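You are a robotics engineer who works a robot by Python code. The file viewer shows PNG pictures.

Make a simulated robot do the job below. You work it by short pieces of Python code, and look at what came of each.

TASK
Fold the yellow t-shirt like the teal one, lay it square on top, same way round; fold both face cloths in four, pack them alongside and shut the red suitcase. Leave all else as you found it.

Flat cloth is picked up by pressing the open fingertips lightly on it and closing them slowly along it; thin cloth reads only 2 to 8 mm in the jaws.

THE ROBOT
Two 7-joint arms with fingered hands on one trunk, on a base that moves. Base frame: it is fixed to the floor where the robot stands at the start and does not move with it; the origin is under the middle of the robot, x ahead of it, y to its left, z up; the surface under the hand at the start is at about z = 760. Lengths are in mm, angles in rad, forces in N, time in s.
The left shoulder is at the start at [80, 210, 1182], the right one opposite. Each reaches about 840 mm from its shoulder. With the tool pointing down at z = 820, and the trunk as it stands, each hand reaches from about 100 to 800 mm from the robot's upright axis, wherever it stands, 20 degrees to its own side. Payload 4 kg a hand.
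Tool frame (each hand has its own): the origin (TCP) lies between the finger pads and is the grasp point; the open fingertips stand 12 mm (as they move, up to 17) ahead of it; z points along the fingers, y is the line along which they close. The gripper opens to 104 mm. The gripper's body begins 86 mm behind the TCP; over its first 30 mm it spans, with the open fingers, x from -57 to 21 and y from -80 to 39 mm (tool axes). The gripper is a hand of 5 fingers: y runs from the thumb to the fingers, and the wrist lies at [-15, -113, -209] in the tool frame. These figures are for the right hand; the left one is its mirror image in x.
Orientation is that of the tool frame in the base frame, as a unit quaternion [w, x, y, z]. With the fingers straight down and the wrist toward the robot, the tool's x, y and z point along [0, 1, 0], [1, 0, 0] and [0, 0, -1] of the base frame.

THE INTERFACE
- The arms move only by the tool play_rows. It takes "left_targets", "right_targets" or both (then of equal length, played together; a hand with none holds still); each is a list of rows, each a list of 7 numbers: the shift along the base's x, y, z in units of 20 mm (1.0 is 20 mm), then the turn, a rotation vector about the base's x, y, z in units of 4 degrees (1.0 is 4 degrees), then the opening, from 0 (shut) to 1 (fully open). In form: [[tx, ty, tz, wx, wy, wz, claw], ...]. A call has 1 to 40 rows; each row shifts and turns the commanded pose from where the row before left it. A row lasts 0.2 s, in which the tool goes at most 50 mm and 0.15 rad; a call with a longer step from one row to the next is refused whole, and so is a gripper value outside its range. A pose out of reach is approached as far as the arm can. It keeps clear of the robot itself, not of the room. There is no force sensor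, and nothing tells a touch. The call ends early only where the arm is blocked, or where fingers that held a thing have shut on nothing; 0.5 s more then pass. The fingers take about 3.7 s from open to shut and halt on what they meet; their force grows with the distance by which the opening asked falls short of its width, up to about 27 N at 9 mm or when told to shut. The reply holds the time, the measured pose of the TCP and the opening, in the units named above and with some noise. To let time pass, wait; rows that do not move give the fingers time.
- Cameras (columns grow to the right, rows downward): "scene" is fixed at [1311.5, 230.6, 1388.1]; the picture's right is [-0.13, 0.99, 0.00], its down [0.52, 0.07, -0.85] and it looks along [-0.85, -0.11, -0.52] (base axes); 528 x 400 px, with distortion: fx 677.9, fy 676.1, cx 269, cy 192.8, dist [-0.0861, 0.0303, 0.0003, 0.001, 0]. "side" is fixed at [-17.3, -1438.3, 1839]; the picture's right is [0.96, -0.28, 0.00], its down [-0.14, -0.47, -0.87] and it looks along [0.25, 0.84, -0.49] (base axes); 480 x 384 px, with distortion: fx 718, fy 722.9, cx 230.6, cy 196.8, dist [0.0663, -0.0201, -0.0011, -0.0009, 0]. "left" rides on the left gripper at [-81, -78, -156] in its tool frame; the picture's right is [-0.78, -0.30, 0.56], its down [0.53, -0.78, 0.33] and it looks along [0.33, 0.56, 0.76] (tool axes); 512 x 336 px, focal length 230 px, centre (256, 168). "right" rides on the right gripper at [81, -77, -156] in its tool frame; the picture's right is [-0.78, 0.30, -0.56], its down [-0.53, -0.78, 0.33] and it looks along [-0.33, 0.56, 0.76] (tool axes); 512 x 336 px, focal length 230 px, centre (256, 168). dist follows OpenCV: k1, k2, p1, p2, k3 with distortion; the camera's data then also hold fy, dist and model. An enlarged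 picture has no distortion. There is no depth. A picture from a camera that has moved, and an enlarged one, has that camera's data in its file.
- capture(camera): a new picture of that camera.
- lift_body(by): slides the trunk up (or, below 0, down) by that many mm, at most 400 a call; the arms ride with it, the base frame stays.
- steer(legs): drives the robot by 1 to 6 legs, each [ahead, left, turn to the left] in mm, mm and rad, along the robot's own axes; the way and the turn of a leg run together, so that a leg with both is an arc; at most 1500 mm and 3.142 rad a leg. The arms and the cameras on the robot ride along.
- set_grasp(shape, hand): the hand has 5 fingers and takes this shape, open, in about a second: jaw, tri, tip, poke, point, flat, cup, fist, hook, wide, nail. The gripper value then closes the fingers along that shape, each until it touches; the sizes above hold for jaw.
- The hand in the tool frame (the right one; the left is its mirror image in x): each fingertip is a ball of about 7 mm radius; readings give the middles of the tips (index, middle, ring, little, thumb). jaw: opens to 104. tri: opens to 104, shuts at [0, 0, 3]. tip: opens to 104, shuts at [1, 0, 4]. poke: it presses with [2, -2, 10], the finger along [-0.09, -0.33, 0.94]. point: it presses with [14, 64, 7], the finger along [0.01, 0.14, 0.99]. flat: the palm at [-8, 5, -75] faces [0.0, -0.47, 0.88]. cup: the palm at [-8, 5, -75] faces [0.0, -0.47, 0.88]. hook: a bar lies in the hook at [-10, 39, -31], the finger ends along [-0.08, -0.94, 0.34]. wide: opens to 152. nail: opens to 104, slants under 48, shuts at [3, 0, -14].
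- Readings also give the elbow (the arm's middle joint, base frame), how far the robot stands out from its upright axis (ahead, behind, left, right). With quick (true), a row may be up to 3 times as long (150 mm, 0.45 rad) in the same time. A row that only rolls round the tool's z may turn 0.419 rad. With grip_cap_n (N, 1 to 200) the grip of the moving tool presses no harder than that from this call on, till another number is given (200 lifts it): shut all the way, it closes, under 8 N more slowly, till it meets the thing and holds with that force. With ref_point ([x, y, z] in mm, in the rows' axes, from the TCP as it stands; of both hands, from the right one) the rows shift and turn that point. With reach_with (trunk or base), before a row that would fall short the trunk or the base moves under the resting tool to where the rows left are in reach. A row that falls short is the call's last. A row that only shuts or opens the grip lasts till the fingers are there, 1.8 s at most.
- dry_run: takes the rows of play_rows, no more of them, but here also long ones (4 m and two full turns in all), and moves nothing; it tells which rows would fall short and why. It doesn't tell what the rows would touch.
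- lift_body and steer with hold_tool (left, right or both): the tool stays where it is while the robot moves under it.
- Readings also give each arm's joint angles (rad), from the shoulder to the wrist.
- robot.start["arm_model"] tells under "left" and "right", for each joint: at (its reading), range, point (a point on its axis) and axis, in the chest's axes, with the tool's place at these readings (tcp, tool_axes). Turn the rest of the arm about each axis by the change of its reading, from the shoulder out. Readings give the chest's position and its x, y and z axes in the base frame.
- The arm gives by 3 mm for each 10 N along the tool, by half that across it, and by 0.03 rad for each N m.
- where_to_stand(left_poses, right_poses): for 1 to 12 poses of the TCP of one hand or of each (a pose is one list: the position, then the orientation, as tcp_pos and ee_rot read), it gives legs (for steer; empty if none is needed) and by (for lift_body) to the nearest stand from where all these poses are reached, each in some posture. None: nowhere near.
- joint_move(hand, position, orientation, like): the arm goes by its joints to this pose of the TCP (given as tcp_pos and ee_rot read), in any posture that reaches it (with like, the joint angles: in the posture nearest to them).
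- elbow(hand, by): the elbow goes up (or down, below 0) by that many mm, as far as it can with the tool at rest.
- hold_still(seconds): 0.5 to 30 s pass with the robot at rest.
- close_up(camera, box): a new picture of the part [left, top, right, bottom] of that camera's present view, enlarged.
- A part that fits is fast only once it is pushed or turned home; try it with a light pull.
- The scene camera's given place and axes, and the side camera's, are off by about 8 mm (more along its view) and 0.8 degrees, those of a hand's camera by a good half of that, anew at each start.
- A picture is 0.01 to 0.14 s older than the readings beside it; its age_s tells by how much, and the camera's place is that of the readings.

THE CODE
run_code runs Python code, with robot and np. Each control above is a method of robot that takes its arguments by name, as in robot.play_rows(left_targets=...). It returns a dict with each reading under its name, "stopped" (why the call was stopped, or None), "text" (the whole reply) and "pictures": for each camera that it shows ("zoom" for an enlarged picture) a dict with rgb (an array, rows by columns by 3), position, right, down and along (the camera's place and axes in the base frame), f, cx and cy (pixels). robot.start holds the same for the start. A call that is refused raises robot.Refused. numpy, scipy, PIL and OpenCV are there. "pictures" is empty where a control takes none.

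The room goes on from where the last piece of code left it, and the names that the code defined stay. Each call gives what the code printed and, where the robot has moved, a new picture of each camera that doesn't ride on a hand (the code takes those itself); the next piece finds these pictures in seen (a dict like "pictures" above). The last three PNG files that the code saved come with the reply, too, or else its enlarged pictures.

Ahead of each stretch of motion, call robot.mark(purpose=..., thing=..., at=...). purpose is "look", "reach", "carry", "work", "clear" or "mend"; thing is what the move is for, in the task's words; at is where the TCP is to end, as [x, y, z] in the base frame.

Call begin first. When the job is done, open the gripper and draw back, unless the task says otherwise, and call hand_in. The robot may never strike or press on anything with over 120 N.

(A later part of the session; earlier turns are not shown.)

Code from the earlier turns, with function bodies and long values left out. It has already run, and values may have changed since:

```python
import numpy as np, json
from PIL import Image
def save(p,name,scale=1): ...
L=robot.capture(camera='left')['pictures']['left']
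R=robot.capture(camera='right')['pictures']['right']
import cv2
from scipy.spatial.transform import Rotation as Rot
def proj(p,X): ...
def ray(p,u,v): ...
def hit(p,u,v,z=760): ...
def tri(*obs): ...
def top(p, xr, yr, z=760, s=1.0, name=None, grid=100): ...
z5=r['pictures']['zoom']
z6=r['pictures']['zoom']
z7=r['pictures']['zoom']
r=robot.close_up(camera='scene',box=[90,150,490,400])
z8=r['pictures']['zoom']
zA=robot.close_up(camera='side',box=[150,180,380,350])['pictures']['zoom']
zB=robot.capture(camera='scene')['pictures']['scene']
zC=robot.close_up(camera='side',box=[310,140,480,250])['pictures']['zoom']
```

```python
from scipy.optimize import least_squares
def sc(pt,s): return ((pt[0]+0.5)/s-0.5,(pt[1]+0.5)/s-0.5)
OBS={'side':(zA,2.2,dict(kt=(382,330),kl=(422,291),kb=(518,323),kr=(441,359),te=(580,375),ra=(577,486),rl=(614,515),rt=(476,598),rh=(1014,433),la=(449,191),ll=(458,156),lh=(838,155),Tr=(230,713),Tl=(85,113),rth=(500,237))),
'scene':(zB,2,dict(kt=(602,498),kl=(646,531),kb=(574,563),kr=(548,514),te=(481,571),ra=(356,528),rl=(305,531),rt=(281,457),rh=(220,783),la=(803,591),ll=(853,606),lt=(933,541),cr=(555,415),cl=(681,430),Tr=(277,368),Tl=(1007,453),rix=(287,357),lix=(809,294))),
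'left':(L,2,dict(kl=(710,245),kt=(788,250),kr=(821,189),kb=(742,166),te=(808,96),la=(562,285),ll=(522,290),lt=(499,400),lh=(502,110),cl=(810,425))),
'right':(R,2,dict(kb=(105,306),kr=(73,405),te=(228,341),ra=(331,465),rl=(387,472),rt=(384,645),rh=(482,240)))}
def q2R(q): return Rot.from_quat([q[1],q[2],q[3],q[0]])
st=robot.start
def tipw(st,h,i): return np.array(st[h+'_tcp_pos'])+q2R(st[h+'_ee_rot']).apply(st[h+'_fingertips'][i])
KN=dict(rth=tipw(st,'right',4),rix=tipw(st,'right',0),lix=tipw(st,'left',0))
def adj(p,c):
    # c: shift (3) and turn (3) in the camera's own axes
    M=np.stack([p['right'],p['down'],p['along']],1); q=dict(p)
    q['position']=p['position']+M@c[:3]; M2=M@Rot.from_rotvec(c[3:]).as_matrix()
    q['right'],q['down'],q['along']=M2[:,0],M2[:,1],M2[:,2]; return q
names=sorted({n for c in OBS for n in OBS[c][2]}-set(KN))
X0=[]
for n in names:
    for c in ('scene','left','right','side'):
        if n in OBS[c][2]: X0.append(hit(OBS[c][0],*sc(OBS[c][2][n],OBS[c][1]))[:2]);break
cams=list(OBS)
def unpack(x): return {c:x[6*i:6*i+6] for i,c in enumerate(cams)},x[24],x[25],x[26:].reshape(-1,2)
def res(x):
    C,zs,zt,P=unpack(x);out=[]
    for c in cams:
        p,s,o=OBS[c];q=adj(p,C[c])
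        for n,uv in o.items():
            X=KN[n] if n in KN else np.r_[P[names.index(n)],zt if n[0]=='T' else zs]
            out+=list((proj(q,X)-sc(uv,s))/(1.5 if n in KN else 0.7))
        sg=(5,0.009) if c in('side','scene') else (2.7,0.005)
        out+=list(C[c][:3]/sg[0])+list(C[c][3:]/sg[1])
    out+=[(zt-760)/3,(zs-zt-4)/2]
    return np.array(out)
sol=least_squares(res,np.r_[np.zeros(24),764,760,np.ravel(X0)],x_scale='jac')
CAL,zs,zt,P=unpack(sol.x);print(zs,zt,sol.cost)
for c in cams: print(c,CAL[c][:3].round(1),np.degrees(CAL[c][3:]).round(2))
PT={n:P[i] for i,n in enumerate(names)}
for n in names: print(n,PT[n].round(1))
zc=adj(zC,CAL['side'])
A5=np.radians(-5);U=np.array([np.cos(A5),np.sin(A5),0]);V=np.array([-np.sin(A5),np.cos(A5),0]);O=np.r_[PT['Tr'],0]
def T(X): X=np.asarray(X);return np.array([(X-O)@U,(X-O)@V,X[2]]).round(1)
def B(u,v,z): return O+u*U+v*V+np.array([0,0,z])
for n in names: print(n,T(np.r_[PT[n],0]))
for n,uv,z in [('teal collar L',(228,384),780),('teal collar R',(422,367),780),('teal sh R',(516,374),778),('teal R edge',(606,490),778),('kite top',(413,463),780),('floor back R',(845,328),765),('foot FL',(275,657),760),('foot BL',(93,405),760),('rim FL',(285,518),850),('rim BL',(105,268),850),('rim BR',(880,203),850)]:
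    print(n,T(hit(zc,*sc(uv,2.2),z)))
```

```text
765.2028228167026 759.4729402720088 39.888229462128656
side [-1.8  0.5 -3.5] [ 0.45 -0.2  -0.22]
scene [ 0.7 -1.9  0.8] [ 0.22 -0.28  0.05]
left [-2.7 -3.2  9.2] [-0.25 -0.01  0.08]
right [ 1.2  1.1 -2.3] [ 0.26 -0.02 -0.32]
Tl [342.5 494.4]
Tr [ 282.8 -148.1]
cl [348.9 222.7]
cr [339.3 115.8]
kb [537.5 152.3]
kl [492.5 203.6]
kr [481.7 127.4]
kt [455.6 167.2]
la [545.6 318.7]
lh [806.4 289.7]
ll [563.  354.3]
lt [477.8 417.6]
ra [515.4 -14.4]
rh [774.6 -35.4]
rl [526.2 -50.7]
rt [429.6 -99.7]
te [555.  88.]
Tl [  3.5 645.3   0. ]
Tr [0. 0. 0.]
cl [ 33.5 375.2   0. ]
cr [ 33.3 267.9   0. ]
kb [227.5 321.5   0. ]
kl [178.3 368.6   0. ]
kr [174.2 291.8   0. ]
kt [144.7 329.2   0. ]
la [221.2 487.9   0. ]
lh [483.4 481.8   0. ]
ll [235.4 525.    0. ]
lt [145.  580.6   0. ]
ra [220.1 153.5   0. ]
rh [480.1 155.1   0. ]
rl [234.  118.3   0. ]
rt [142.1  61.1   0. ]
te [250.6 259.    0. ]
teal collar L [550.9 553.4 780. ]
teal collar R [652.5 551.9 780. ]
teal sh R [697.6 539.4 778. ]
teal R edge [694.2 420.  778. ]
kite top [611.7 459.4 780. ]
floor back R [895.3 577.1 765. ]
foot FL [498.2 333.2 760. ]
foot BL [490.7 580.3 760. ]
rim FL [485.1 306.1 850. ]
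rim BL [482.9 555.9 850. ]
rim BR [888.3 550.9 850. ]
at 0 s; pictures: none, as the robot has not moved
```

```python
def cap(cam): return adj(robot.capture(camera=cam)['pictures'][cam],CAL[cam])
def zoom(cam,box): return adj(robot.close_up(camera=cam,box=[int(b) for b in box])['pictures']['zoom'],CAL[cam])
def topT(p,ur,vr,z=764,s=1.0,name=None,grid=50,marks=()):
    us=np.arange(ur[0],ur[1],1/s); vs=np.arange(vr[1],vr[0],-1/s)
    UU,VV=np.meshgrid(us,vs); Pw=O+UU[...,None]*U+VV[...,None]*V+np.array([0,0,z])
    uv=np.nan_to_num(proj(p,Pw),nan=-100).astype(np.float32)
    im=cv2.remap(np.ascontiguousarray(p['rgb']).astype(np.uint8),uv[...,0],uv[...,1],cv2.INTER_CUBIC)
    if grid:
        ov=im.copy()
        gu=range(int(np.ceil(ur[0]/grid)*grid),int(ur[1]),grid); gv=range(int(np.ceil(vr[0]/grid)*grid),int(vr[1]),grid)
        for x in gu: c=int((x-ur[0])*s); cv2.line(ov,(c,0),(c,im.shape[0]),(0,255,255),1)
        for y in gv: c=int((vr[1]-y)*s); cv2.line(ov,(0,c),(im.shape[1],c),(0,255,255),1)
        im=cv2.addWeighted(im,0.8,ov,0.2,0)
        for x in gu: cv2.putText(im,str(x),(int((x-ur[0])*s)+2,12),0,0.4,(0,255,255),1)
        for y in gv: cv2.putText(im,str(y),(2,int((vr[1]-y)*s)-2),0,0.4,(0,255,255),1)
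    for m in marks: cv2.circle(im,(int((m[0]-ur[0])*s),int((vr[1]-m[1])*s)),4,(255,0,255),1)
    if name: Image.fromarray(im).save(name)
    return im
R0=Rot.from_matrix(np.array([[0,1,0],[1,0,0],[0,0,-1]]).T)
def ori(yaw,lean=0,roll=0):
    # yaw: direction of tool y in the TABLE frame (deg); lean>0: fingers point along +y_tool; roll>0: fingers point to the left
    return Rot.from_euler('z',yaw-5,degrees=True)*Rot.from_euler('y',-lean,degrees=True)*Rot.from_euler('x',roll,degrees=True)*R0
CMD={h:[np.array(st[h+'_tcp_pos'],float),q2R(st[h+'_ee_rot']),1.0] for h in('left','right')}
LAST=st
def W(u,v,z,yaw,lean=0,roll=0,o=None): return (B(u,v,z),ori(yaw,lean,roll),None if o is None else o/104)
from scipy.interpolate import PchipInterpolator
def plan(Lw=None,Rw=None,step=35,astep=0.12,ostep=0.054,ease=True,nmin=1,start=None):
    """smooth path through waypoints for one or both hands -> dense poses"""
    start=start or CMD
    H={h:w for h,w in(('left',Lw),('right',Rw)) if w}
    n=len(next(iter(H.values()))); seq={}
    for h,w in H.items():
        s=[tuple(start[h])]
        for p,r,o in w: s.append((np.array(p,float),r,s[-1][2] if o is None else o))
        seq[h]=s
    d=[max(max(np.linalg.norm(s[i+1][0]-s[i][0])/step,(s[i+1][1]*s[i][1].inv()).magnitude()/astep,abs(s[i+1][2]-s[i][2])/ostep,1e-3) for s in seq.values()) for i in range(n)]
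    t=np.r_[0,np.cumsum(d)]
    N=max(nmin,int(np.ceil(t[-1]))+(2 if ease and t[-1]>2 else 0))
    while True:
        w=np.ones(N)
        if ease and N>=4: w[0]=w[-1]=0.35; w[1]=w[-2]=0.75
        tt=np.r_[0,np.cumsum(w)]/w.sum()*t[-1]; tt[-1]=t[-1]; out={}; ok=True
        for h,s in seq.items():
            Pp=PchipInterpolator(t,np.array([a[0] for a in s]))(tt); oo=np.interp(tt,t,[a[2] for a in s])
            rr=[]
            for x in tt:
                i=min(np.searchsorted(t,x,side='right')-1,n-1); f=(x-t[i])/(t[i+1]-t[i])
                rr.append(Rot.from_rotvec(f*(s[i+1][1]*s[i][1].inv()).as_rotvec())*s[i][1])
            out[h]=[(Pp[i],rr[i],float(oo[i])) for i in range(N+1)]
            if np.linalg.norm(np.diff(Pp,axis=0),axis=1).max()>49 or max((rr[i+1]*rr[i].inv()).magnitude() for i in range(N))>0.148: ok=False
        if ok: return out
        N+=1
def rows_of(ps): return [[*map(float,(b[0]-a[0])/20),*map(float,np.degrees((b[1]*a[1].inv()).as_rotvec())/4),float(np.clip(b[2],0,1))] for a,b in zip(ps[:-1],ps[1:])]
def status(r=None,tips=False):
    r=r or LAST
    for h in('left','right'):
        p=np.array(r[h+'_tcp_pos']); e=p-CMD[h][0]
        print(h,'T',T(p),'err',e.round(1),'ang %.1f'%np.degrees((q2R(r[h+'_ee_rot'])*CMD[h][1].inv()).magnitude()),'w',r[h+'_gripper_width'],'elbowT',T(r[h+'_elbow']),'q',np.round(r[h+'_joint angles'],2))
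        if tips: print('   tips',r[h+'_fingertips'],'z',[round(float(tipw(r,h,i)[2]-7),1) for i in range(5)])
    print('t',r['time'],'stopped',r['stopped'],'base',r['robot x, y, heading'],'chest',r['chest position'])
def play(pl,quiet=False,**kw):
    global LAST
    N=len(next(iter(pl.values())))-1
    for a in range(0,N,40):
        b=min(N,a+40)
        r=robot.play_rows(**{h+'_targets':rows_of(ps[a:b+1]) for h,ps in pl.items()},**kw); LAST=r
        for h,ps in pl.items(): CMD[h]=list(ps[b])
        if r['stopped']:
            print('STOPPED',r['text']); 
            for h in pl: CMD[h][0]=np.array(r[h+'_tcp_pos'],float); CMD[h][1]=q2R(r[h+'_ee_rot'])
            break
    if not quiet: status(r)
    return r
def go(Lw=None,Rw=None,quiet=False,kw={},**k): return play(plan(Lw,Rw,**k),quiet=quiet,**kw)
def dry(Lw=None,Rw=None):
    a={}
    for h,w in(('left',Lw),('right',Rw)):
        if w: a[h+'_targets']=rows_of([tuple(CMD[h])]+[(p,r,0.5) for p,r,o in w])
    r=robot.dry_run(**a); print(r['text']); return r
def mark(purpose,thing,at): robot.mark(purpose=purpose,thing=thing,at=[float(x) for x in (at[0] if isinstance(at,tuple) else at)])
topT(adj(z8,CAL['scene']),(-20,520),(0,650),s=1.4,name='a.png',marks=[(96,446),(96,196)])
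r=dry([W(96,446,820,-20),W(96,446,778,-20),W(200,446,980,-20,20),W(330,440,1170,-30,40),W(375,440,1170,-90,20),W(375,440,1100,-90,20),W(375,120,790,-90,0)],
      [W(96,196,820,20),W(96,196,778,20),W(200,196,980,20,20),W(230,210,1170,0,40),W(130,440,1170,-70,20),W(130,440,1100,-70,20),W(130,120,790,-70,0)])
print(r.keys())
```

```text
left hand would fall short: row 5, 6, 7 (row 5: the arm is stretched; short by 19.0 mm and 0.454 rad; no clear posture reaches the last pose from here; it does with the base 100.0 mm ahead and 0.0 to the left and the trunk moved by -150.0; with reach_with the robot looks for a place from which the rows are in reach)
right hand would fall short: row 5, 6, 7 (row 5: joint 6 at its end (1 is at the shoulder); short by 98.0 mm and 0.489 rad; another posture of the arm reaches the last pose; with reach_with the robot looks for a place from which the rows are in reach)
left fingertips at the last pose, as now bent (base frame): [[655.0, -119.0, 788.0], [672.0, -122.0, 787.0], [688.0, -124.0, 791.0], [704.0, -123.0, 810.0], [671.0, -3.0, 789.0]]
right fingertips at the last pose, as now bent (base frame): [[443.0, -95.0, 788.0], [426.0, -101.0, 787.0], [410.0, -105.0, 791.0], [395.0, -107.0, 810.0], [406.0, 16.0, 789.0]]
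dict_keys(['stopped', 'text', 'left hand would fall short', 'right hand would fall short', 'left fingertips at the last pose, as now bent (base frame)', 'right fingertips at the last pose, as now bent (base frame)', 'pictures'])
at 0 s; pictures: scene, side, a.png
```

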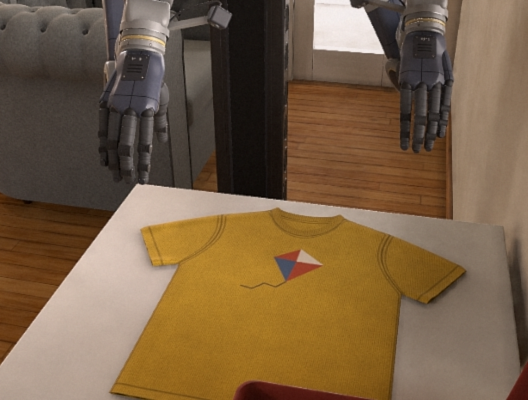

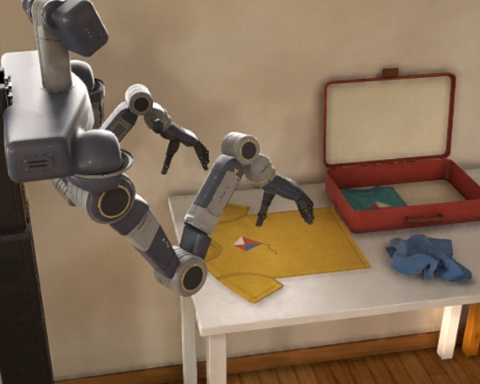

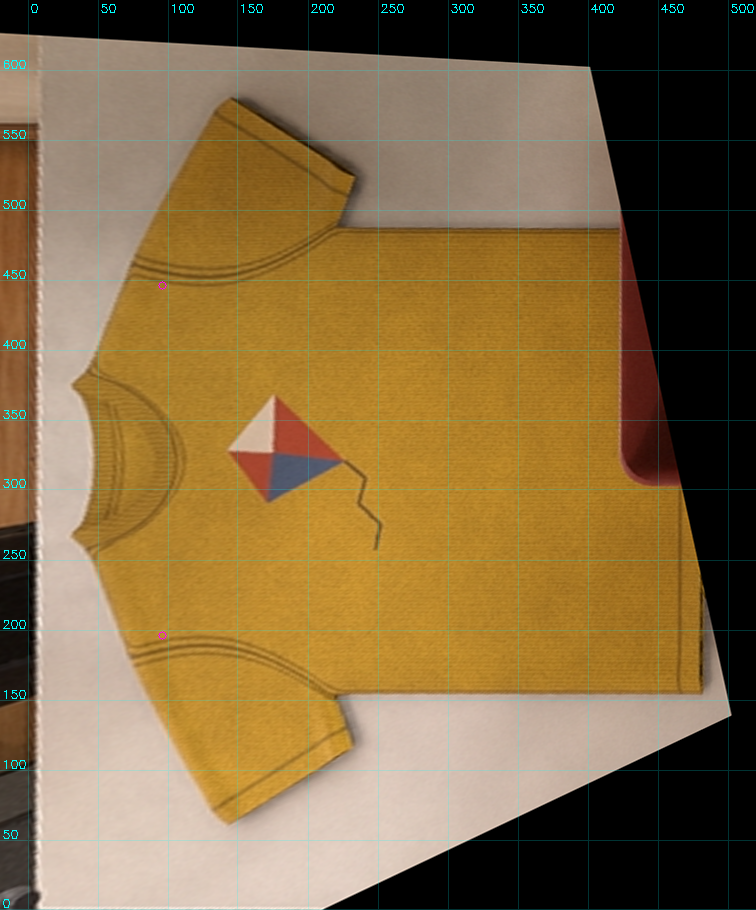

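```python
AM=robot.start['arm_model']
def fk(h,q):
    m=AM[h];Rm=np.eye(3);t=np.zeros(3);pts=[];axs=[]
    for i in range(7):
        p=np.array(m['point'][i]);a=np.array(m['axis'][i]);a=a/np.linalg.norm(a)
        pts.append(Rm@p+t);axs.append(Rm@a)
        Ri=cv2.Rodrigues(a*(q[i]-m['at'][i]))[0]
        t=t+Rm@(p-Ri@p);Rm=Rm@Ri
    return Rm@np.array(m['tcp'])+t,Rm@np.array(m['tool_axes']).T,np.array(pts),np.array(axs)
def ik(h,p,r,stand,q0,it=120):
    # stand=(u,v,heading_T_deg,chest z)
    c=B(stand[0],stand[1],stand[3]);Rc=Rot.from_euler('z',stand[2]-5,degrees=True).as_matrix()
    pt=Rc.T@(p-c);Rt=Rc.T@r.as_matrix();q=np.array(q0,float);lim=np.array(AM[h]['range']);mid=lim.mean(1);hw=(lim[:,1]-lim[:,0])/2
    for k in range(it):
        x,Rm,pts,axs=fk(h,q)
        e=np.r_[(pt-x)/300,Rot.from_matrix(Rt@Rm.T).as_rotvec()]
        J=np.vstack([np.cross(axs,x-pts).T/300,axs.T])
        Ji=J.T@np.linalg.inv(J@J.T+2e-3*np.eye(6))
        n=(q-mid)/hw; g=-(n**7)*0.15*(k<it-20)
        dq=Ji@e+(np.eye(7)-np.linalg.pinv(J)@J)@g
        dq*=min(1,0.25/np.abs(dq).max()); q=np.clip(q+dq,lim[:,0]+.03,lim[:,1]-.03)
        if np.abs(dq).max()<1e-3 and np.abs(e).max()<1e-3: break
    x,Rm,pts,axs=fk(h,q)
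    return q,np.linalg.norm(pt-x),np.degrees(Rot.from_matrix(Rt@Rm.T).magnitude()),T(Rc@pts[3]+c),T(Rc@pts[5]+c),np.abs((q-mid)/hw).max()
def chk(h,ws,stand,q0=None):
    q=q0 if q0 is not None else LAST[h+'_joint angles']
    for p,r,o in ws:
        q,ep,ea,el,wr,m=ik(h,p,r,stand,q)
        print(' ',h,T(p),'err %.0f %.0f'%(ep,ea),'lim %.2f'%m,'q',q.round(2),'elbow',el.round(0))
    return q
print(T([2,1,0]))
for cz in(1182,1280):
    print(cz);s=(-293,124,5,cz)
    chk('left',[W(96,446,778,-20),W(70,420,980,-20,0),W(25,380,1160,-20,10),W(100,380,1060,-20,0),W(410,380,785,-20,0)],s)
    chk('right',[W(96,196,778,20),W(70,170,980,20,0),W(25,130,1160,20,10),W(100,130,1060,20,0),W(410,130,785,20,0)],s)
```

```text
[-292.7  124.1    0. ]
1182
  left [ 96. 446. 778.] err 0 0 lim 0.72 q [ 1.13  0.07 -0.64  1.8   0.55 -1.45 -0.88] elbow [-243.  348.  882.]
  left [ 70. 420. 980.] err 0 0 lim 0.80 q [ 1.49  1.06 -1.24  2.18  1.24 -1.47  0.07] elbow [-254.  597. 1029.]
  left [  25.  380. 1160.] err 0 0 lim 0.79 q [ 1.44  1.52 -0.62  2.22  1.82 -1.59  0.42] elbow [-232.  638. 1152.]
  left [ 100.  380. 1060.] err 0 0 lim 0.69 q [ 1.27  1.49 -1.13  2.09  1.49 -1.39  0.37] elbow [-190.  634. 1149.]
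  left [410. 380. 785.] err 0 0 lim 0.73 q [ 0.27  1.17 -1.23  0.38  1.42 -0.73 -0.51] elbow [  16.  453. 1060.]
  right [ 96. 196. 778.] err 0 0 lim 0.65 q [-0.5   0.11 -0.3   1.76 -0.29 -1.3   0.54] elbow [-182.  -76.  882.]
  right [ 70. 170. 980.] err 0 0 lim 0.90 q [-1.51  0.74  0.86  2.12 -0.77 -1.8  -0.16] elbow [-217.  114.  953.]
  right [  25.  130. 1160.] err 0 0 lim 0.91 q [-1.7   1.47  0.59  2.2  -1.53 -1.8  -0.64] elbow [-270.  208. 1137.]
  right [ 100.  130. 1060.] err 0 0 lim 0.83 q [-1.55  1.45  1.11  2.09 -1.25 -1.56 -0.71] elbow [-234.  216. 1138.]
  right [410. 130. 785.] err 0 0 lim 0.56 q [-0.52  1.15  1.36  0.6  -0.86 -0.74 -0.5 ] elbow [  15.   92. 1055.]
1280
  left [ 96. 446. 778.] err 0 0 lim 0.84 q [ 1.56  0.91 -2.12  1.53  0.98 -0.48 -0.2 ] elbow [-269.  581. 1106.]
  left [ 70. 420. 980.] err 0 0 lim 0.84 q [ 1.57  1.44 -1.91  2.12  1.13 -0.72  0.24] elbow [-278.  634. 1247.]
  left [  25.  380. 1160.] err 0 0 lim 0.88 q [ 1.53  1.14 -0.91  2.41  1.49 -1.54  0.27] elbow [-262.  605. 1143.]
  left [ 100.  380. 1060.] err 0 0 lim 0.72 q [ 1.34  1.15 -1.39  2.15  1.13 -1.32  0.27] elbow [-215.  612. 1156.]
  left [410. 380. 785.] err 151 18 lim 0.98 q [-0.02  1.17 -0.82  0.06  1.63 -0.58 -1.15] elbow [  35.  371. 1150.]
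  right [ 96. 196. 778.] err 0 0 lim 0.49 q [-0.49  0.04 -0.3   1.49 -0.36 -0.98  0.64] elbow [-198.  -87.  980.]
  right [ 70. 170. 980.] err 0 0 lim 0.84 q [-0.61  0.2  -0.19  2.07 -0.28 -1.69  0.43] elbow [-163.  -56.  982.]
  right [  25.  130. 1160.] err 0 0 lim 0.91 q [-1.7   0.99  0.76  2.39 -1.14 -1.82 -0.43] elbow [-262.  155. 1104.]
  right [ 100.  130. 1060.] err 0 0 lim 0.84 q [-1.56  0.92  1.22  2.15 -0.79 -1.61 -0.48] elbow [-234.  154. 1094.]
  right [410. 130. 785.] err 34 4 lim 0.98 q [-0.21  1.07  1.    0.06 -0.93 -0.43 -0.1 ] elbow [  45.   13. 1128.]
at 0 s; pictures: none, as the robot has not moved
```

```python
mark('reach','yellow t-shirt (shoulders)',B(99,443,778))
r=go([W(95,445,860,-18,o=44),W(99,443,800,-21,o=36)],[W(110,192,860,18,o=44),W(98,199,800,21,o=36)],quiet=True)
status(tips=True)
L1=cap('left');R1=cap('right')
a=topT(L1,(0,260),(300,600),s=2,marks=[(99,443)]);b=topT(R1,(0,260),(40,340),s=2,marks=[(98,199)])
Image.fromarray(np.hstack([a,b])).save('a.png')
Image.fromarray(np.vstack([L1['rgb'],R1['rgb']])).resize((768,1008)).save('b.png')
```

```text
left T [ 97.8 441.9 801.2] err [-1.3 -0.9  1.2] ang 0.2 w 33.6 elbowT [-272.9  426.   897. ] q [ 1.7   0.33 -1.41  1.86  0.72 -1.37 -0.62]
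   tips [[-6.0, 26.1, 3.5], [10.5, 24.8, 4.0], [27.1, 26.3, -0.1], [42.8, 26.6, -11.8], [-0.1, -25.2, 3.0]] z [790.7, 790.2, 794.2, 805.9, 791.2]
right T [ 97.  197.7 800.6] err [-1.1 -1.2  0.6] ang 0.2 w 35.6 elbowT [-173.2  -71.2  882. ] q [-0.5   0.14 -0.3   1.81 -0.27 -1.38  0.5 ]
   tips [[5.3, 25.2, 4.9], [-10.9, 24.8, 3.6], [-27.2, 26.1, 0.7], [-43.4, 28.3, -12.4], [0.7, -26.0, 3.3]] z [788.7, 790.0, 792.9, 806.0, 790.3]
t 4.2 stopped None base [2.1, 0.7, -0.005] chest [1.7, 0.9, 1182.0]
at 4 s; pictures: scene, side, a.png, b.png
```

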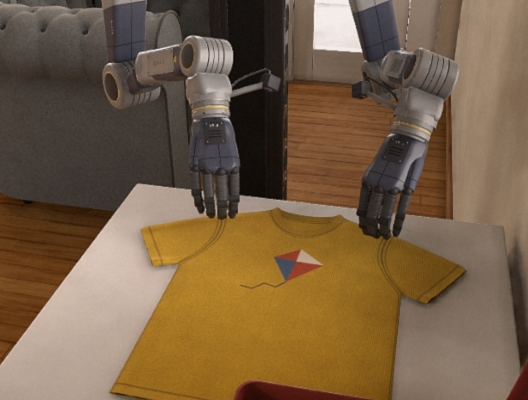

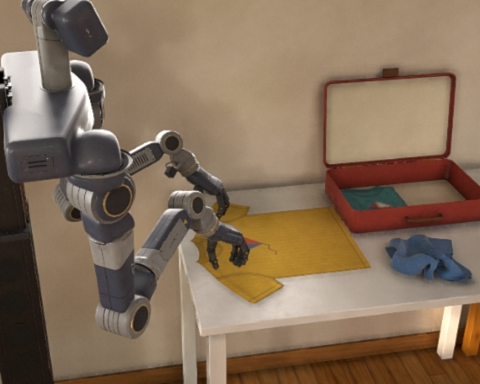

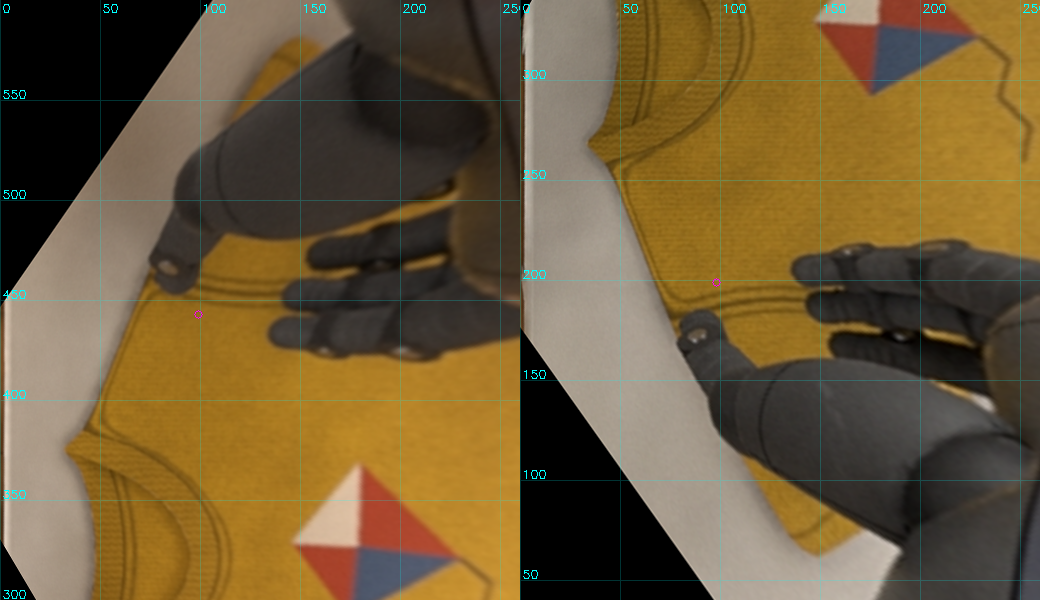

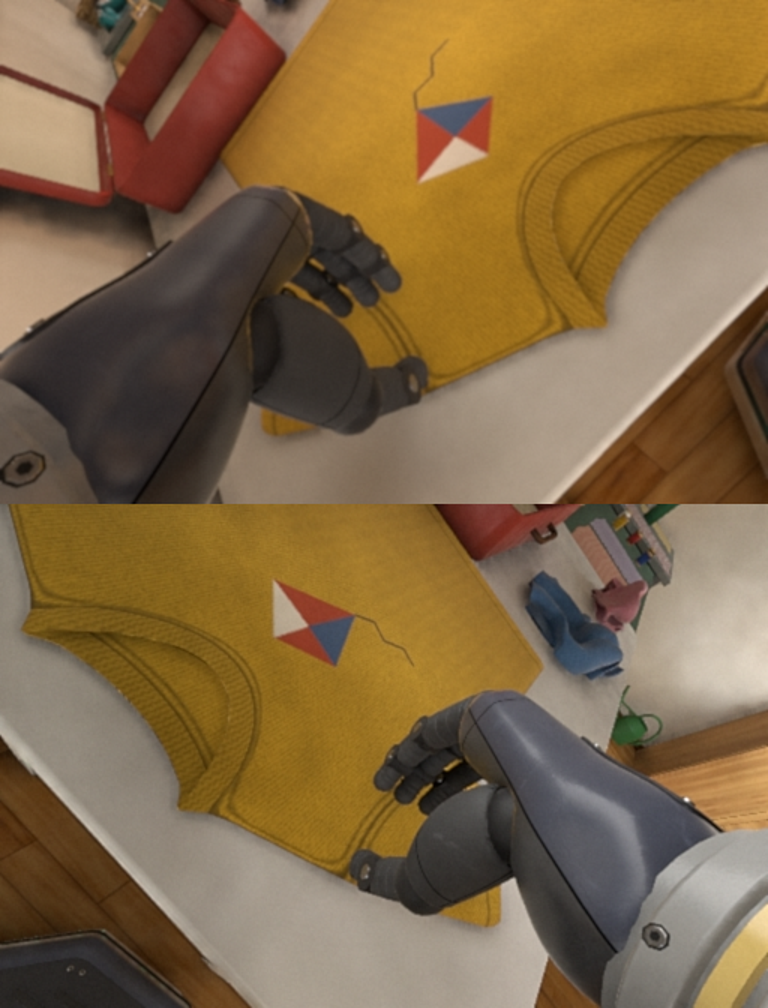

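```python
r=go([W(101,444,772,-21)],[W(100,200,772,21)],step=10,quiet=True)
status(tips=True)
```

```text
left T [100.2 442.7 773.9] err [-0.9 -1.3  1.9] ang 0.2 w 33.6 elbowT [-262.1  382.8  886. ] q [ 1.7   0.18 -1.32  1.79  0.63 -1.36 -0.78]
   tips [[-6.0, 26.1, 3.5], [10.5, 24.8, 4.0], [27.1, 26.3, -0.1], [42.8, 26.6, -11.8], [-0.1, -25.2, 3.0]] z [763.5, 762.9, 767.0, 778.7, 763.9]
right T [ 99.1 198.7 773.2] err [-1.  -1.2  1.2] ang 0.2 w 35.6 elbowT [-181.8  -76.   882. ] q [-0.49  0.11 -0.3   1.74 -0.28 -1.28  0.52]
   tips [[5.3, 25.2, 4.9], [-10.9, 24.8, 3.6], [-27.2, 26.1, 0.7], [-43.4, 28.3, -12.4], [0.7, -26.0, 3.3]] z [761.4, 762.7, 765.6, 778.7, 762.8]
t 5.7 stopped None base [2.1, 0.7, -0.005] chest [1.1, 0.5, 1182.4]
at 6 s; pictures: scene, side
```

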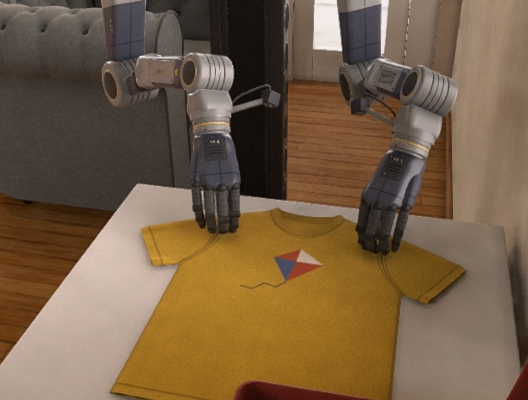

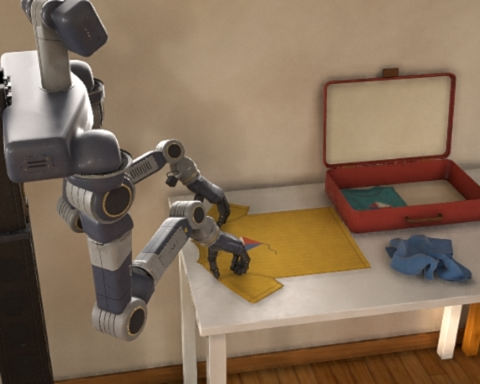

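```python
r=go([W(101,444,768.5,-21)],[W(100,200,769,21)],step=10,quiet=True)
status(tips=True)
```

```text
left T [100.  442.8 773.2] err [-1.1 -1.1  4.7] ang 0.3 w 36.2 elbowT [-259.6  376.9  886. ] q [ 1.67  0.16 -1.28  1.79  0.62 -1.37 -0.8 ]
   tips [[-6.5, 24.8, 2.7], [10.5, 24.8, 4.0], [27.1, 26.3, -0.1], [42.8, 26.6, -11.8], [-0.1, -25.2, 3.0]] z [763.6, 762.4, 766.5, 778.2, 763.1]
right T [ 99.4 198.3 773. ] err [-0.7 -1.7  4. ] ang 0.4 w 35.2 elbowT [-182.8  -77.1  883. ] q [-0.49  0.11 -0.3   1.74 -0.28 -1.27  0.52]
   tips [[6.2, 23.6, 4.0], [-10.9, 24.8, 3.6], [-27.2, 26.1, 0.7], [-43.4, 28.3, -12.4], [0.7, -26.0, 3.3]] z [762.2, 762.5, 765.4, 778.5, 762.5]
t 6.4 stopped None base [2.1, 0.7, -0.005] chest [0.3, 0.1, 1182.9]
at 6 s; pictures: scene, side
```

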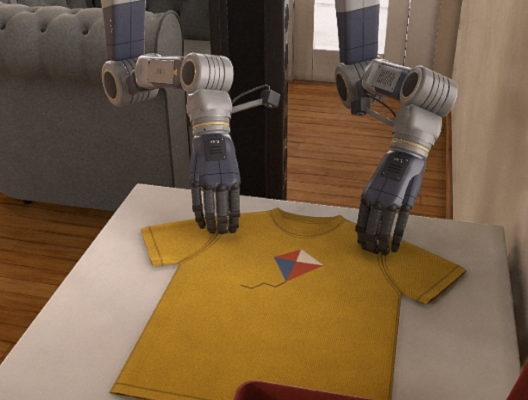

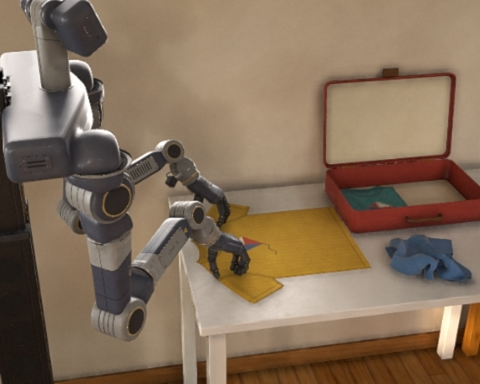

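```python
def shut(hs=('left','right'),dz=0,n=10,extra=3,o=0.0,**kw):
    pl={}
    for h in hs:
        p,r,o0=CMD[h]
        pl[h]=[(p,r,o0)]+[(p+np.array([0,0,dz*min(1,(i+1)/3)]),r,o0+(o-o0)*min(1,(i+1)/n)) for i in range(n+extra)]
    return play(pl,quiet=True,**kw)
def hands(name='b.png',box=None):
    l=zoom('left',[156,100,356,320]);r_=zoom('right',[156,100,356,320])
    Image.fromarray(np.hstack([l['rgb'],r_['rgb']])).save(name)
shut(dz=1.5);status(tips=True);hands()
```

```text
left T [100.3 442.3 772.7] err [-0.9 -1.7  2.7] ang 0.2 w 5.6 elbowT [-257.2  372.1  884. ] q [ 1.63  0.14 -1.22  1.79  0.61 -1.39 -0.81]
   tips [[-7.7, 10.0, 2.9], [11.6, 8.3, 3.1], [27.7, 6.1, 0.0], [43.2, 8.3, -11.6], [-1.1, 0.7, -0.8]] z [762.8, 762.6, 765.7, 777.3, 766.5]
right T [ 99.  199.5 772.7] err [-1.  -0.4  2.2] ang 0.3 w 4.4 elbowT [-181.8  -76.   882. ] q [-0.49  0.11 -0.3   1.74 -0.28 -1.27  0.52]
   tips [[1.3, 10.4, 4.0], [-10.5, 8.5, 2.3], [-26.8, 5.0, -0.3], [-42.4, 6.3, -12.0], [-1.2, -5.1, 1.5]] z [761.7, 763.4, 766.0, 777.7, 764.2]
t 10.0 stopped None base [2.1, 0.7, -0.005] chest [1.0, 0.6, 1182.3]
at 10 s; pictures: scene, side, b.png
```

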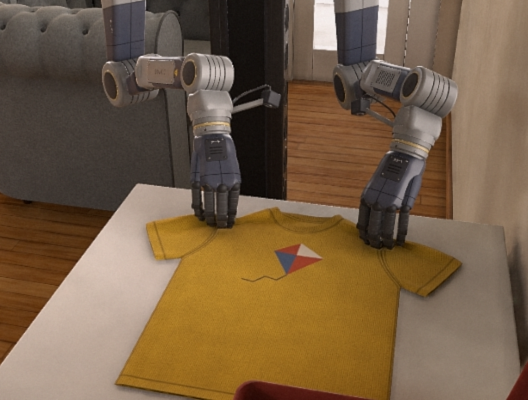

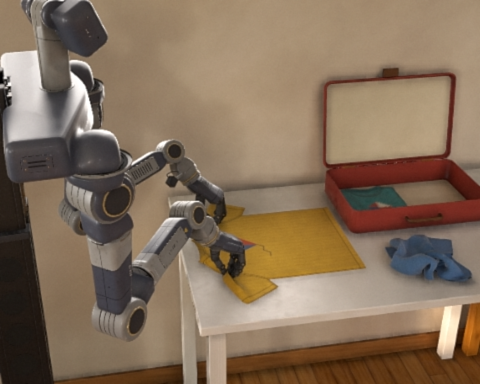

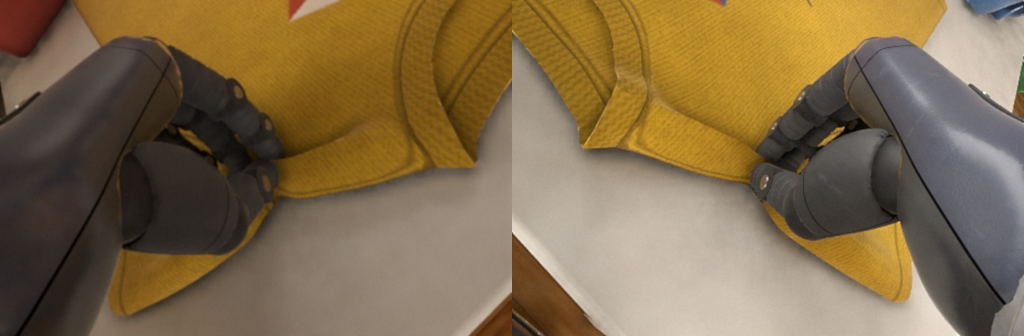

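```python
mark('work','yellow t-shirt (turn it over)',B(30,378,1165))
r=go([W(92,440,810,-21),W(32,378,890,-15)],[W(91,196,810,21),W(32,134,890,15)],step=25,quiet=True)
status();hands()
```

```text
left T [ 31.6 376.8 890.7] err [-0.5 -1.1  0.7] ang 0.1 w 5.2 elbowT [-250.3  304.5  884. ] q [ 1.5  -0.08 -1.08  2.35  0.38 -1.81 -0.6 ]
right T [ 31.4 132.  890.8] err [-0.7 -2.   0.8] ang 0.1 w 2.0 elbowT [-192.2  -83.9  882. ] q [-0.53  0.07 -0.33  2.26 -0.38 -1.78  0.51]
t 12.4 stopped None base [2.1, 0.7, -0.005] chest [1.6, 0.6, 1182.3]
at 13 s; pictures: scene, side, b.png
```

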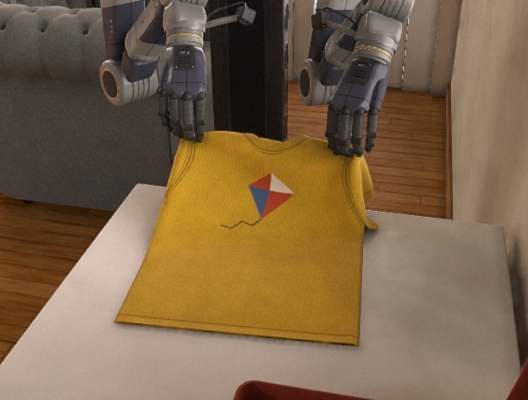

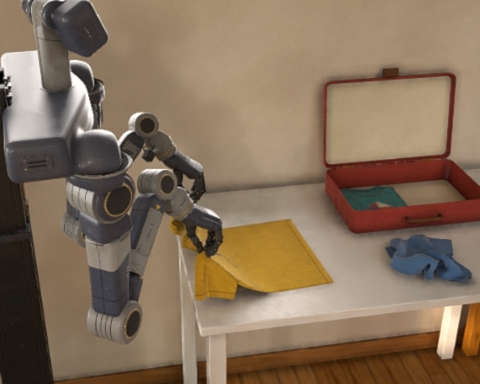

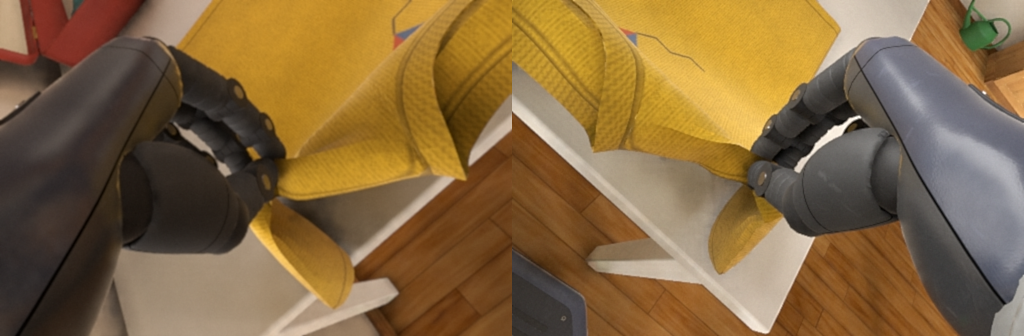

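```python
def lift(by,hold=None):
    global LAST
    z0=LAST['chest position'][2]
    r=robot.lift_body(by=float(by),**({'hold_tool':hold} if hold else {})); LAST=r
    for h in CMD:
        if hold not in(h,'both'): CMD[h][0]=CMD[h][0]+np.array([0,0,by])
    return r
lift(278);status();hands()
save(zoom('side',[130,100,350,300]),'a.png',2)
```

```text
left T [  31.9  376.6 1168.2] err [-0.2 -1.4  0.2] ang 0.0 w 5.2 elbowT [-250.2  303.5 1162. ] q [ 1.52 -0.09 -1.1   2.35  0.38 -1.81 -0.61]
right T [  31.6  132.1 1167.9] err [-0.5 -1.9 -0.1] ang 0.1 w 2.0 elbowT [-192.2  -83.9 1159. ] q [-0.53  0.06 -0.33  2.26 -0.38 -1.78  0.51]
t 17.4 stopped None base [2.1, 0.7, -0.005] chest [2.0, 0.6, 1459.9]
at 19 s; pictures: scene, side, b.png, a.png
```

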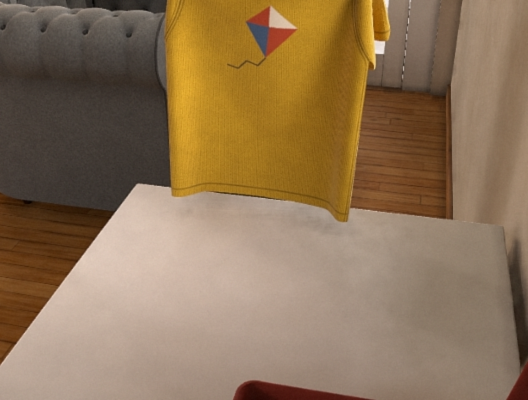

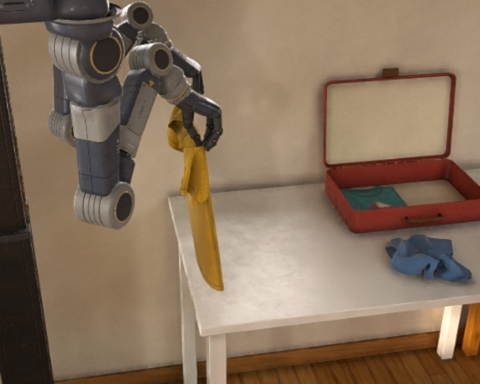

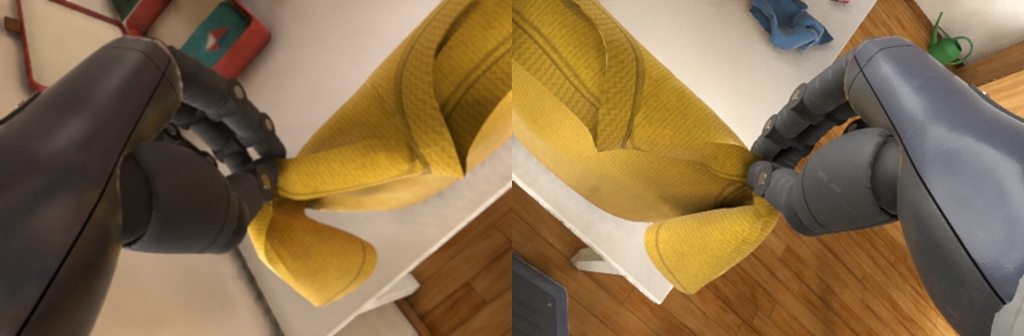

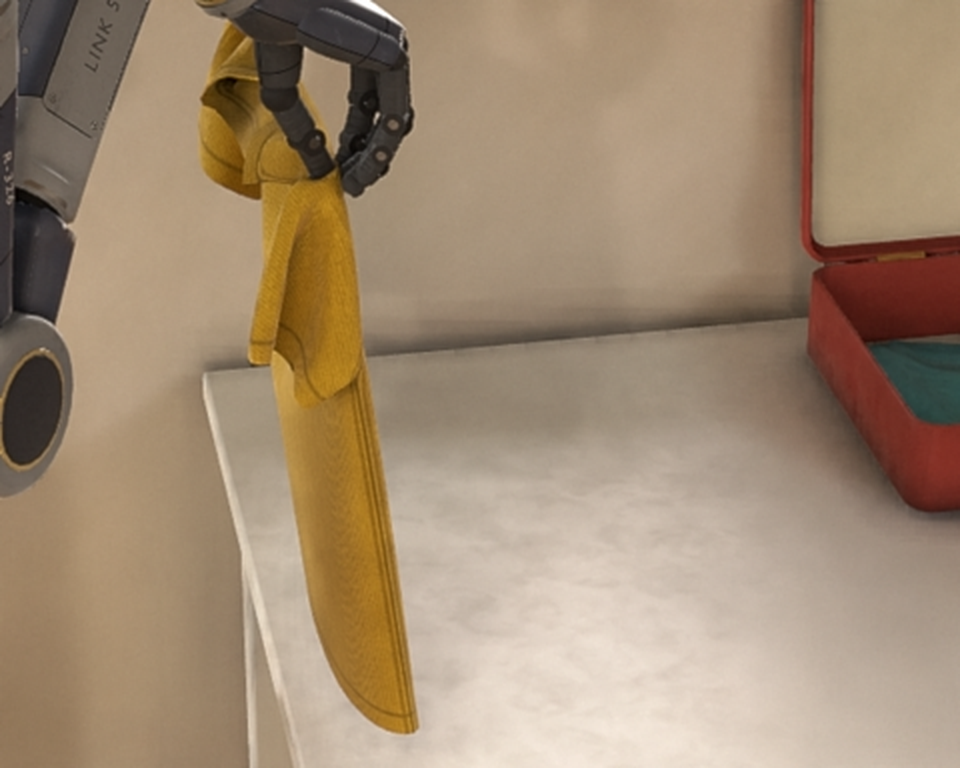

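```python
sd=zoom('side',[130,100,350,300]);sn=cap('scene')
X,e=tri((sn,172,195),(sd,*sc((415,733),2)));print(T(X),e)
for z in(760,770,780):print(z,T(hit(sn,348,221,z)),T(hit(sn,260,195,z)),T(hit(sn,172,195,z)))
save(zoom('scene',[130,0,420,240]),'a.png',2)
save(zoom('left',[220,0,300,80]),'b.png',2)
```

```text
[ 72.6  93.5 790.3] [np.float64(0.6872868825962419), np.float64(0.6872868825962395)]
760 [ 42.2 390.6 760. ] [ -7.9 227.9 760. ] [ 25.1  74.7 760. ]
770 [ 57.3 391.8 770. ] [  7.9 231.7 770. ] [ 40.5  80.9 770. ]
780 [ 72.3 393.1 780. ] [ 23.8 235.6 780. ] [ 55.8  87.2 780. ]
at 19 s; pictures: a.png, b.png
```

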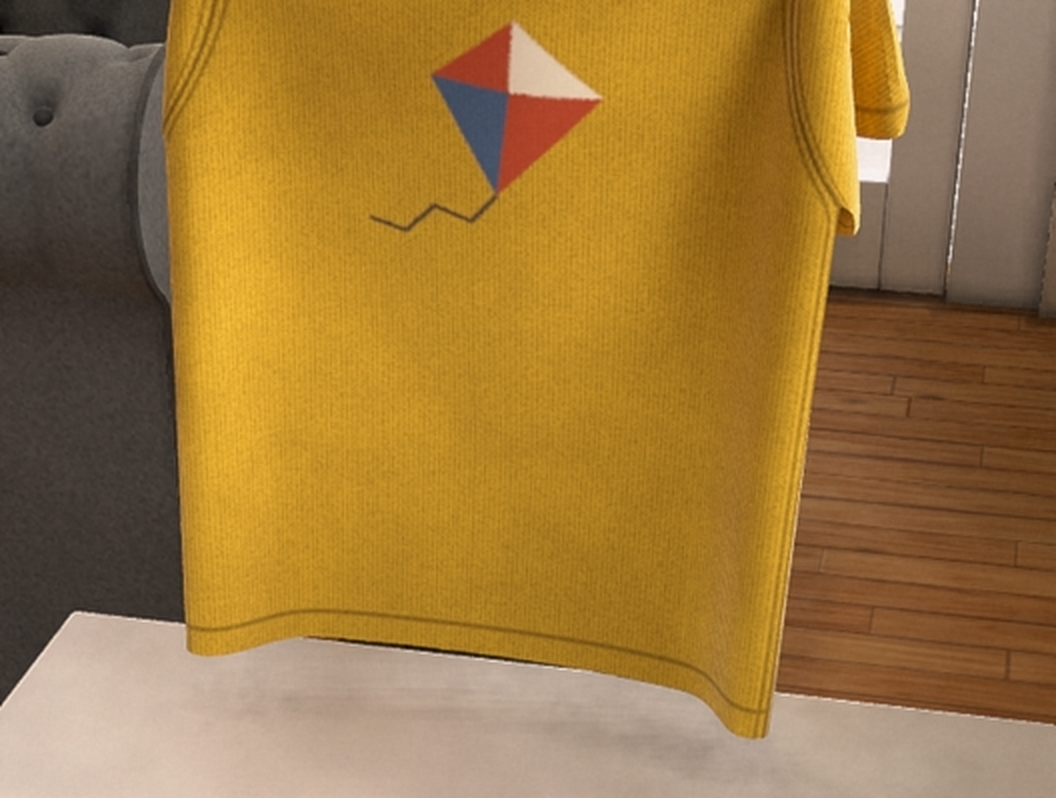

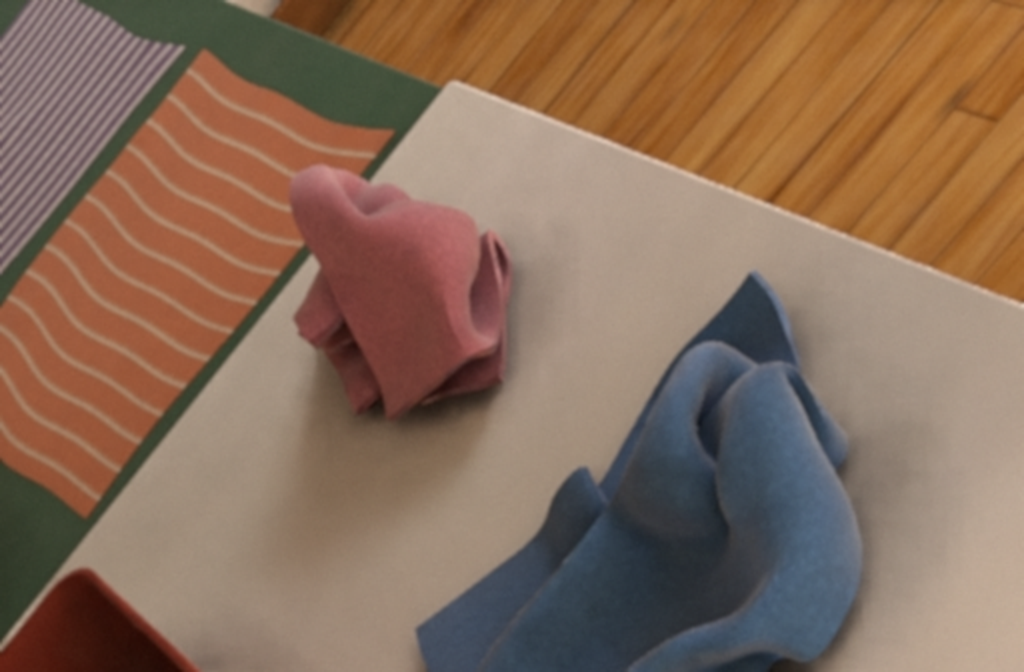

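```python
tz=zoom('left',[175,85,275,195]);Lhi=cap('left');Rhi=cap('right');tz0=zoom('left',[180,0,330,130])
topT(tz,(450,950),(280,620),z=778,s=2,name='a.png')
r=go([W(38,378,1142,-15),W(100,378,1102,-15),W(245,378,965,-15)],[W(38,134,1142,15),W(100,134,1102,15),W(245,134,965,15)],step=30)
save(zoom('side',[170,130,390,330]),'b.png',2)
```

```text
left T [244.7 377.5 965.6] err [-0.4 -0.5  0.6] ang 0.0 w 5.2 elbowT [-161.6  461.8 1195. ] q [ 0.83  0.52 -1.14  1.2   0.6  -0.81 -0.21]
right T [244.  132.  965.1] err [-1.2 -1.9  0.1] ang 0.1 w 2.0 elbowT [-129.4  -55.4 1168. ] q [-0.29  0.3  -0.12  1.23 -0.14 -0.9   0.29]
t 21.4 stopped None base [2.1, 0.7, -0.005] chest [3.6, 0.9, 1460.2]
at 22 s; pictures: scene, side, a.png, b.png
```

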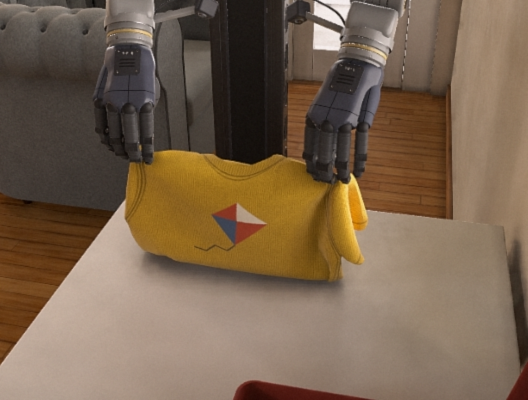

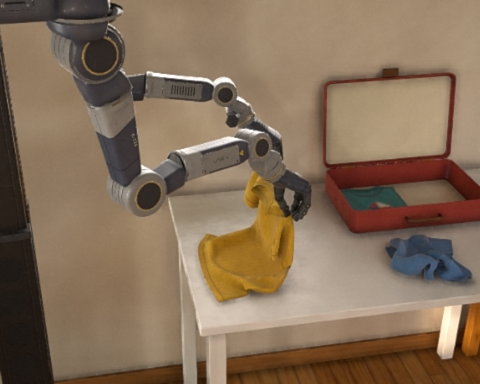

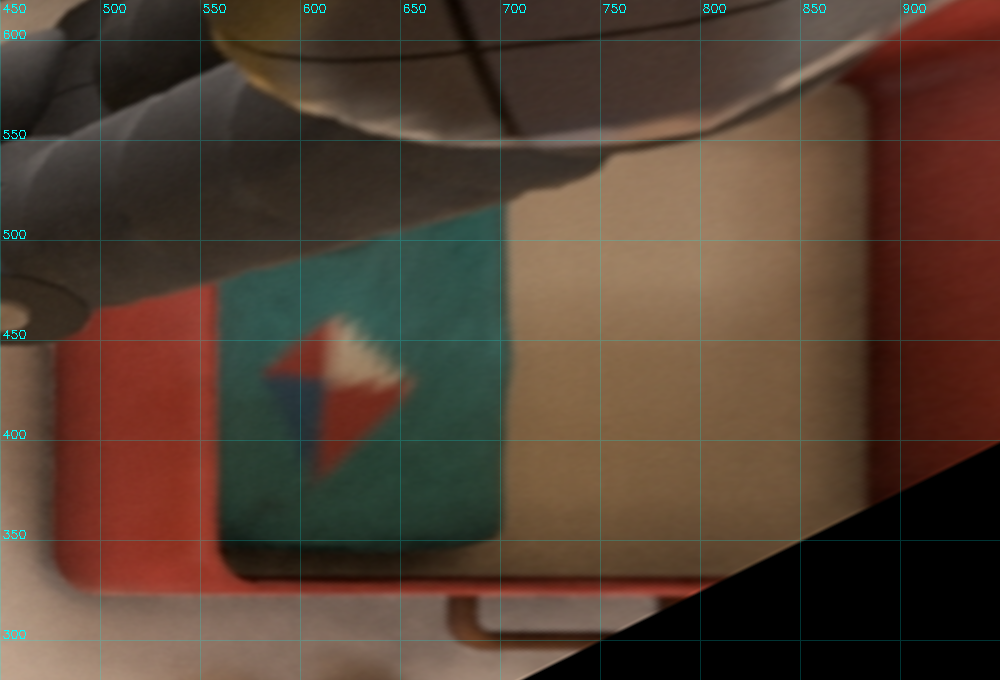

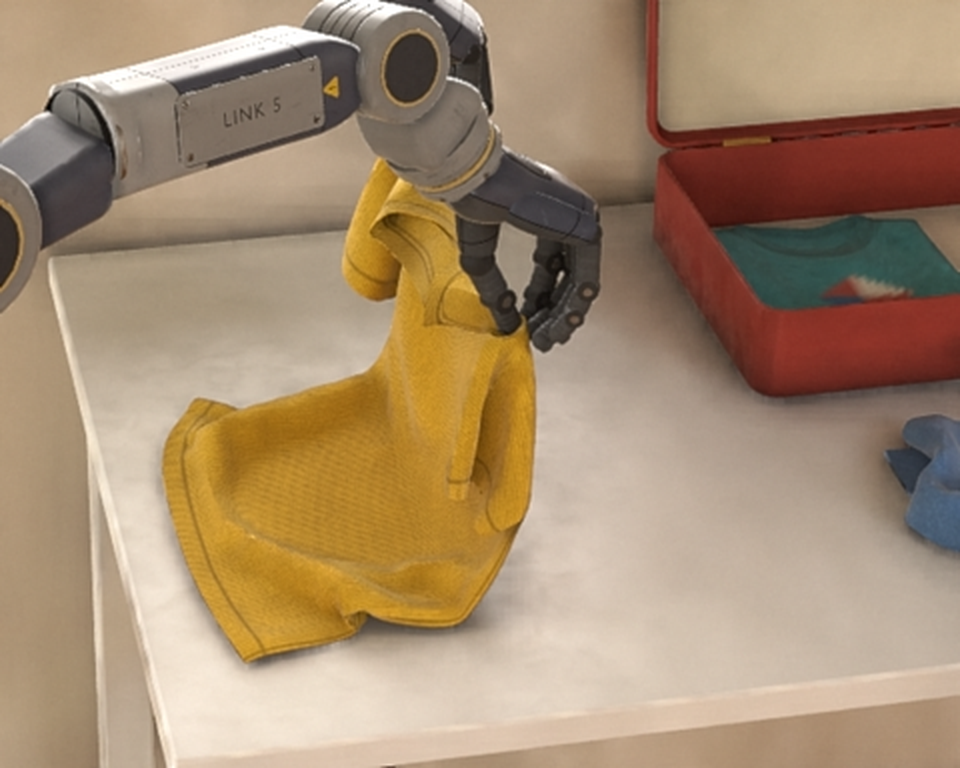

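```python
save(zoom('side',[190,225,300,310]),'a.png',2)
l=cap('left');r_=cap('right')
Image.fromarray(np.vstack([l['rgb'],r_['rgb']])).resize((768,1008)).save('b.png')
topT(zoom('side',[170,180,390,330]),(-20,520),(0,560),s=1.5,name='c.png')
```

```text
at 23 s; pictures: a.png, b.png, c.png
```

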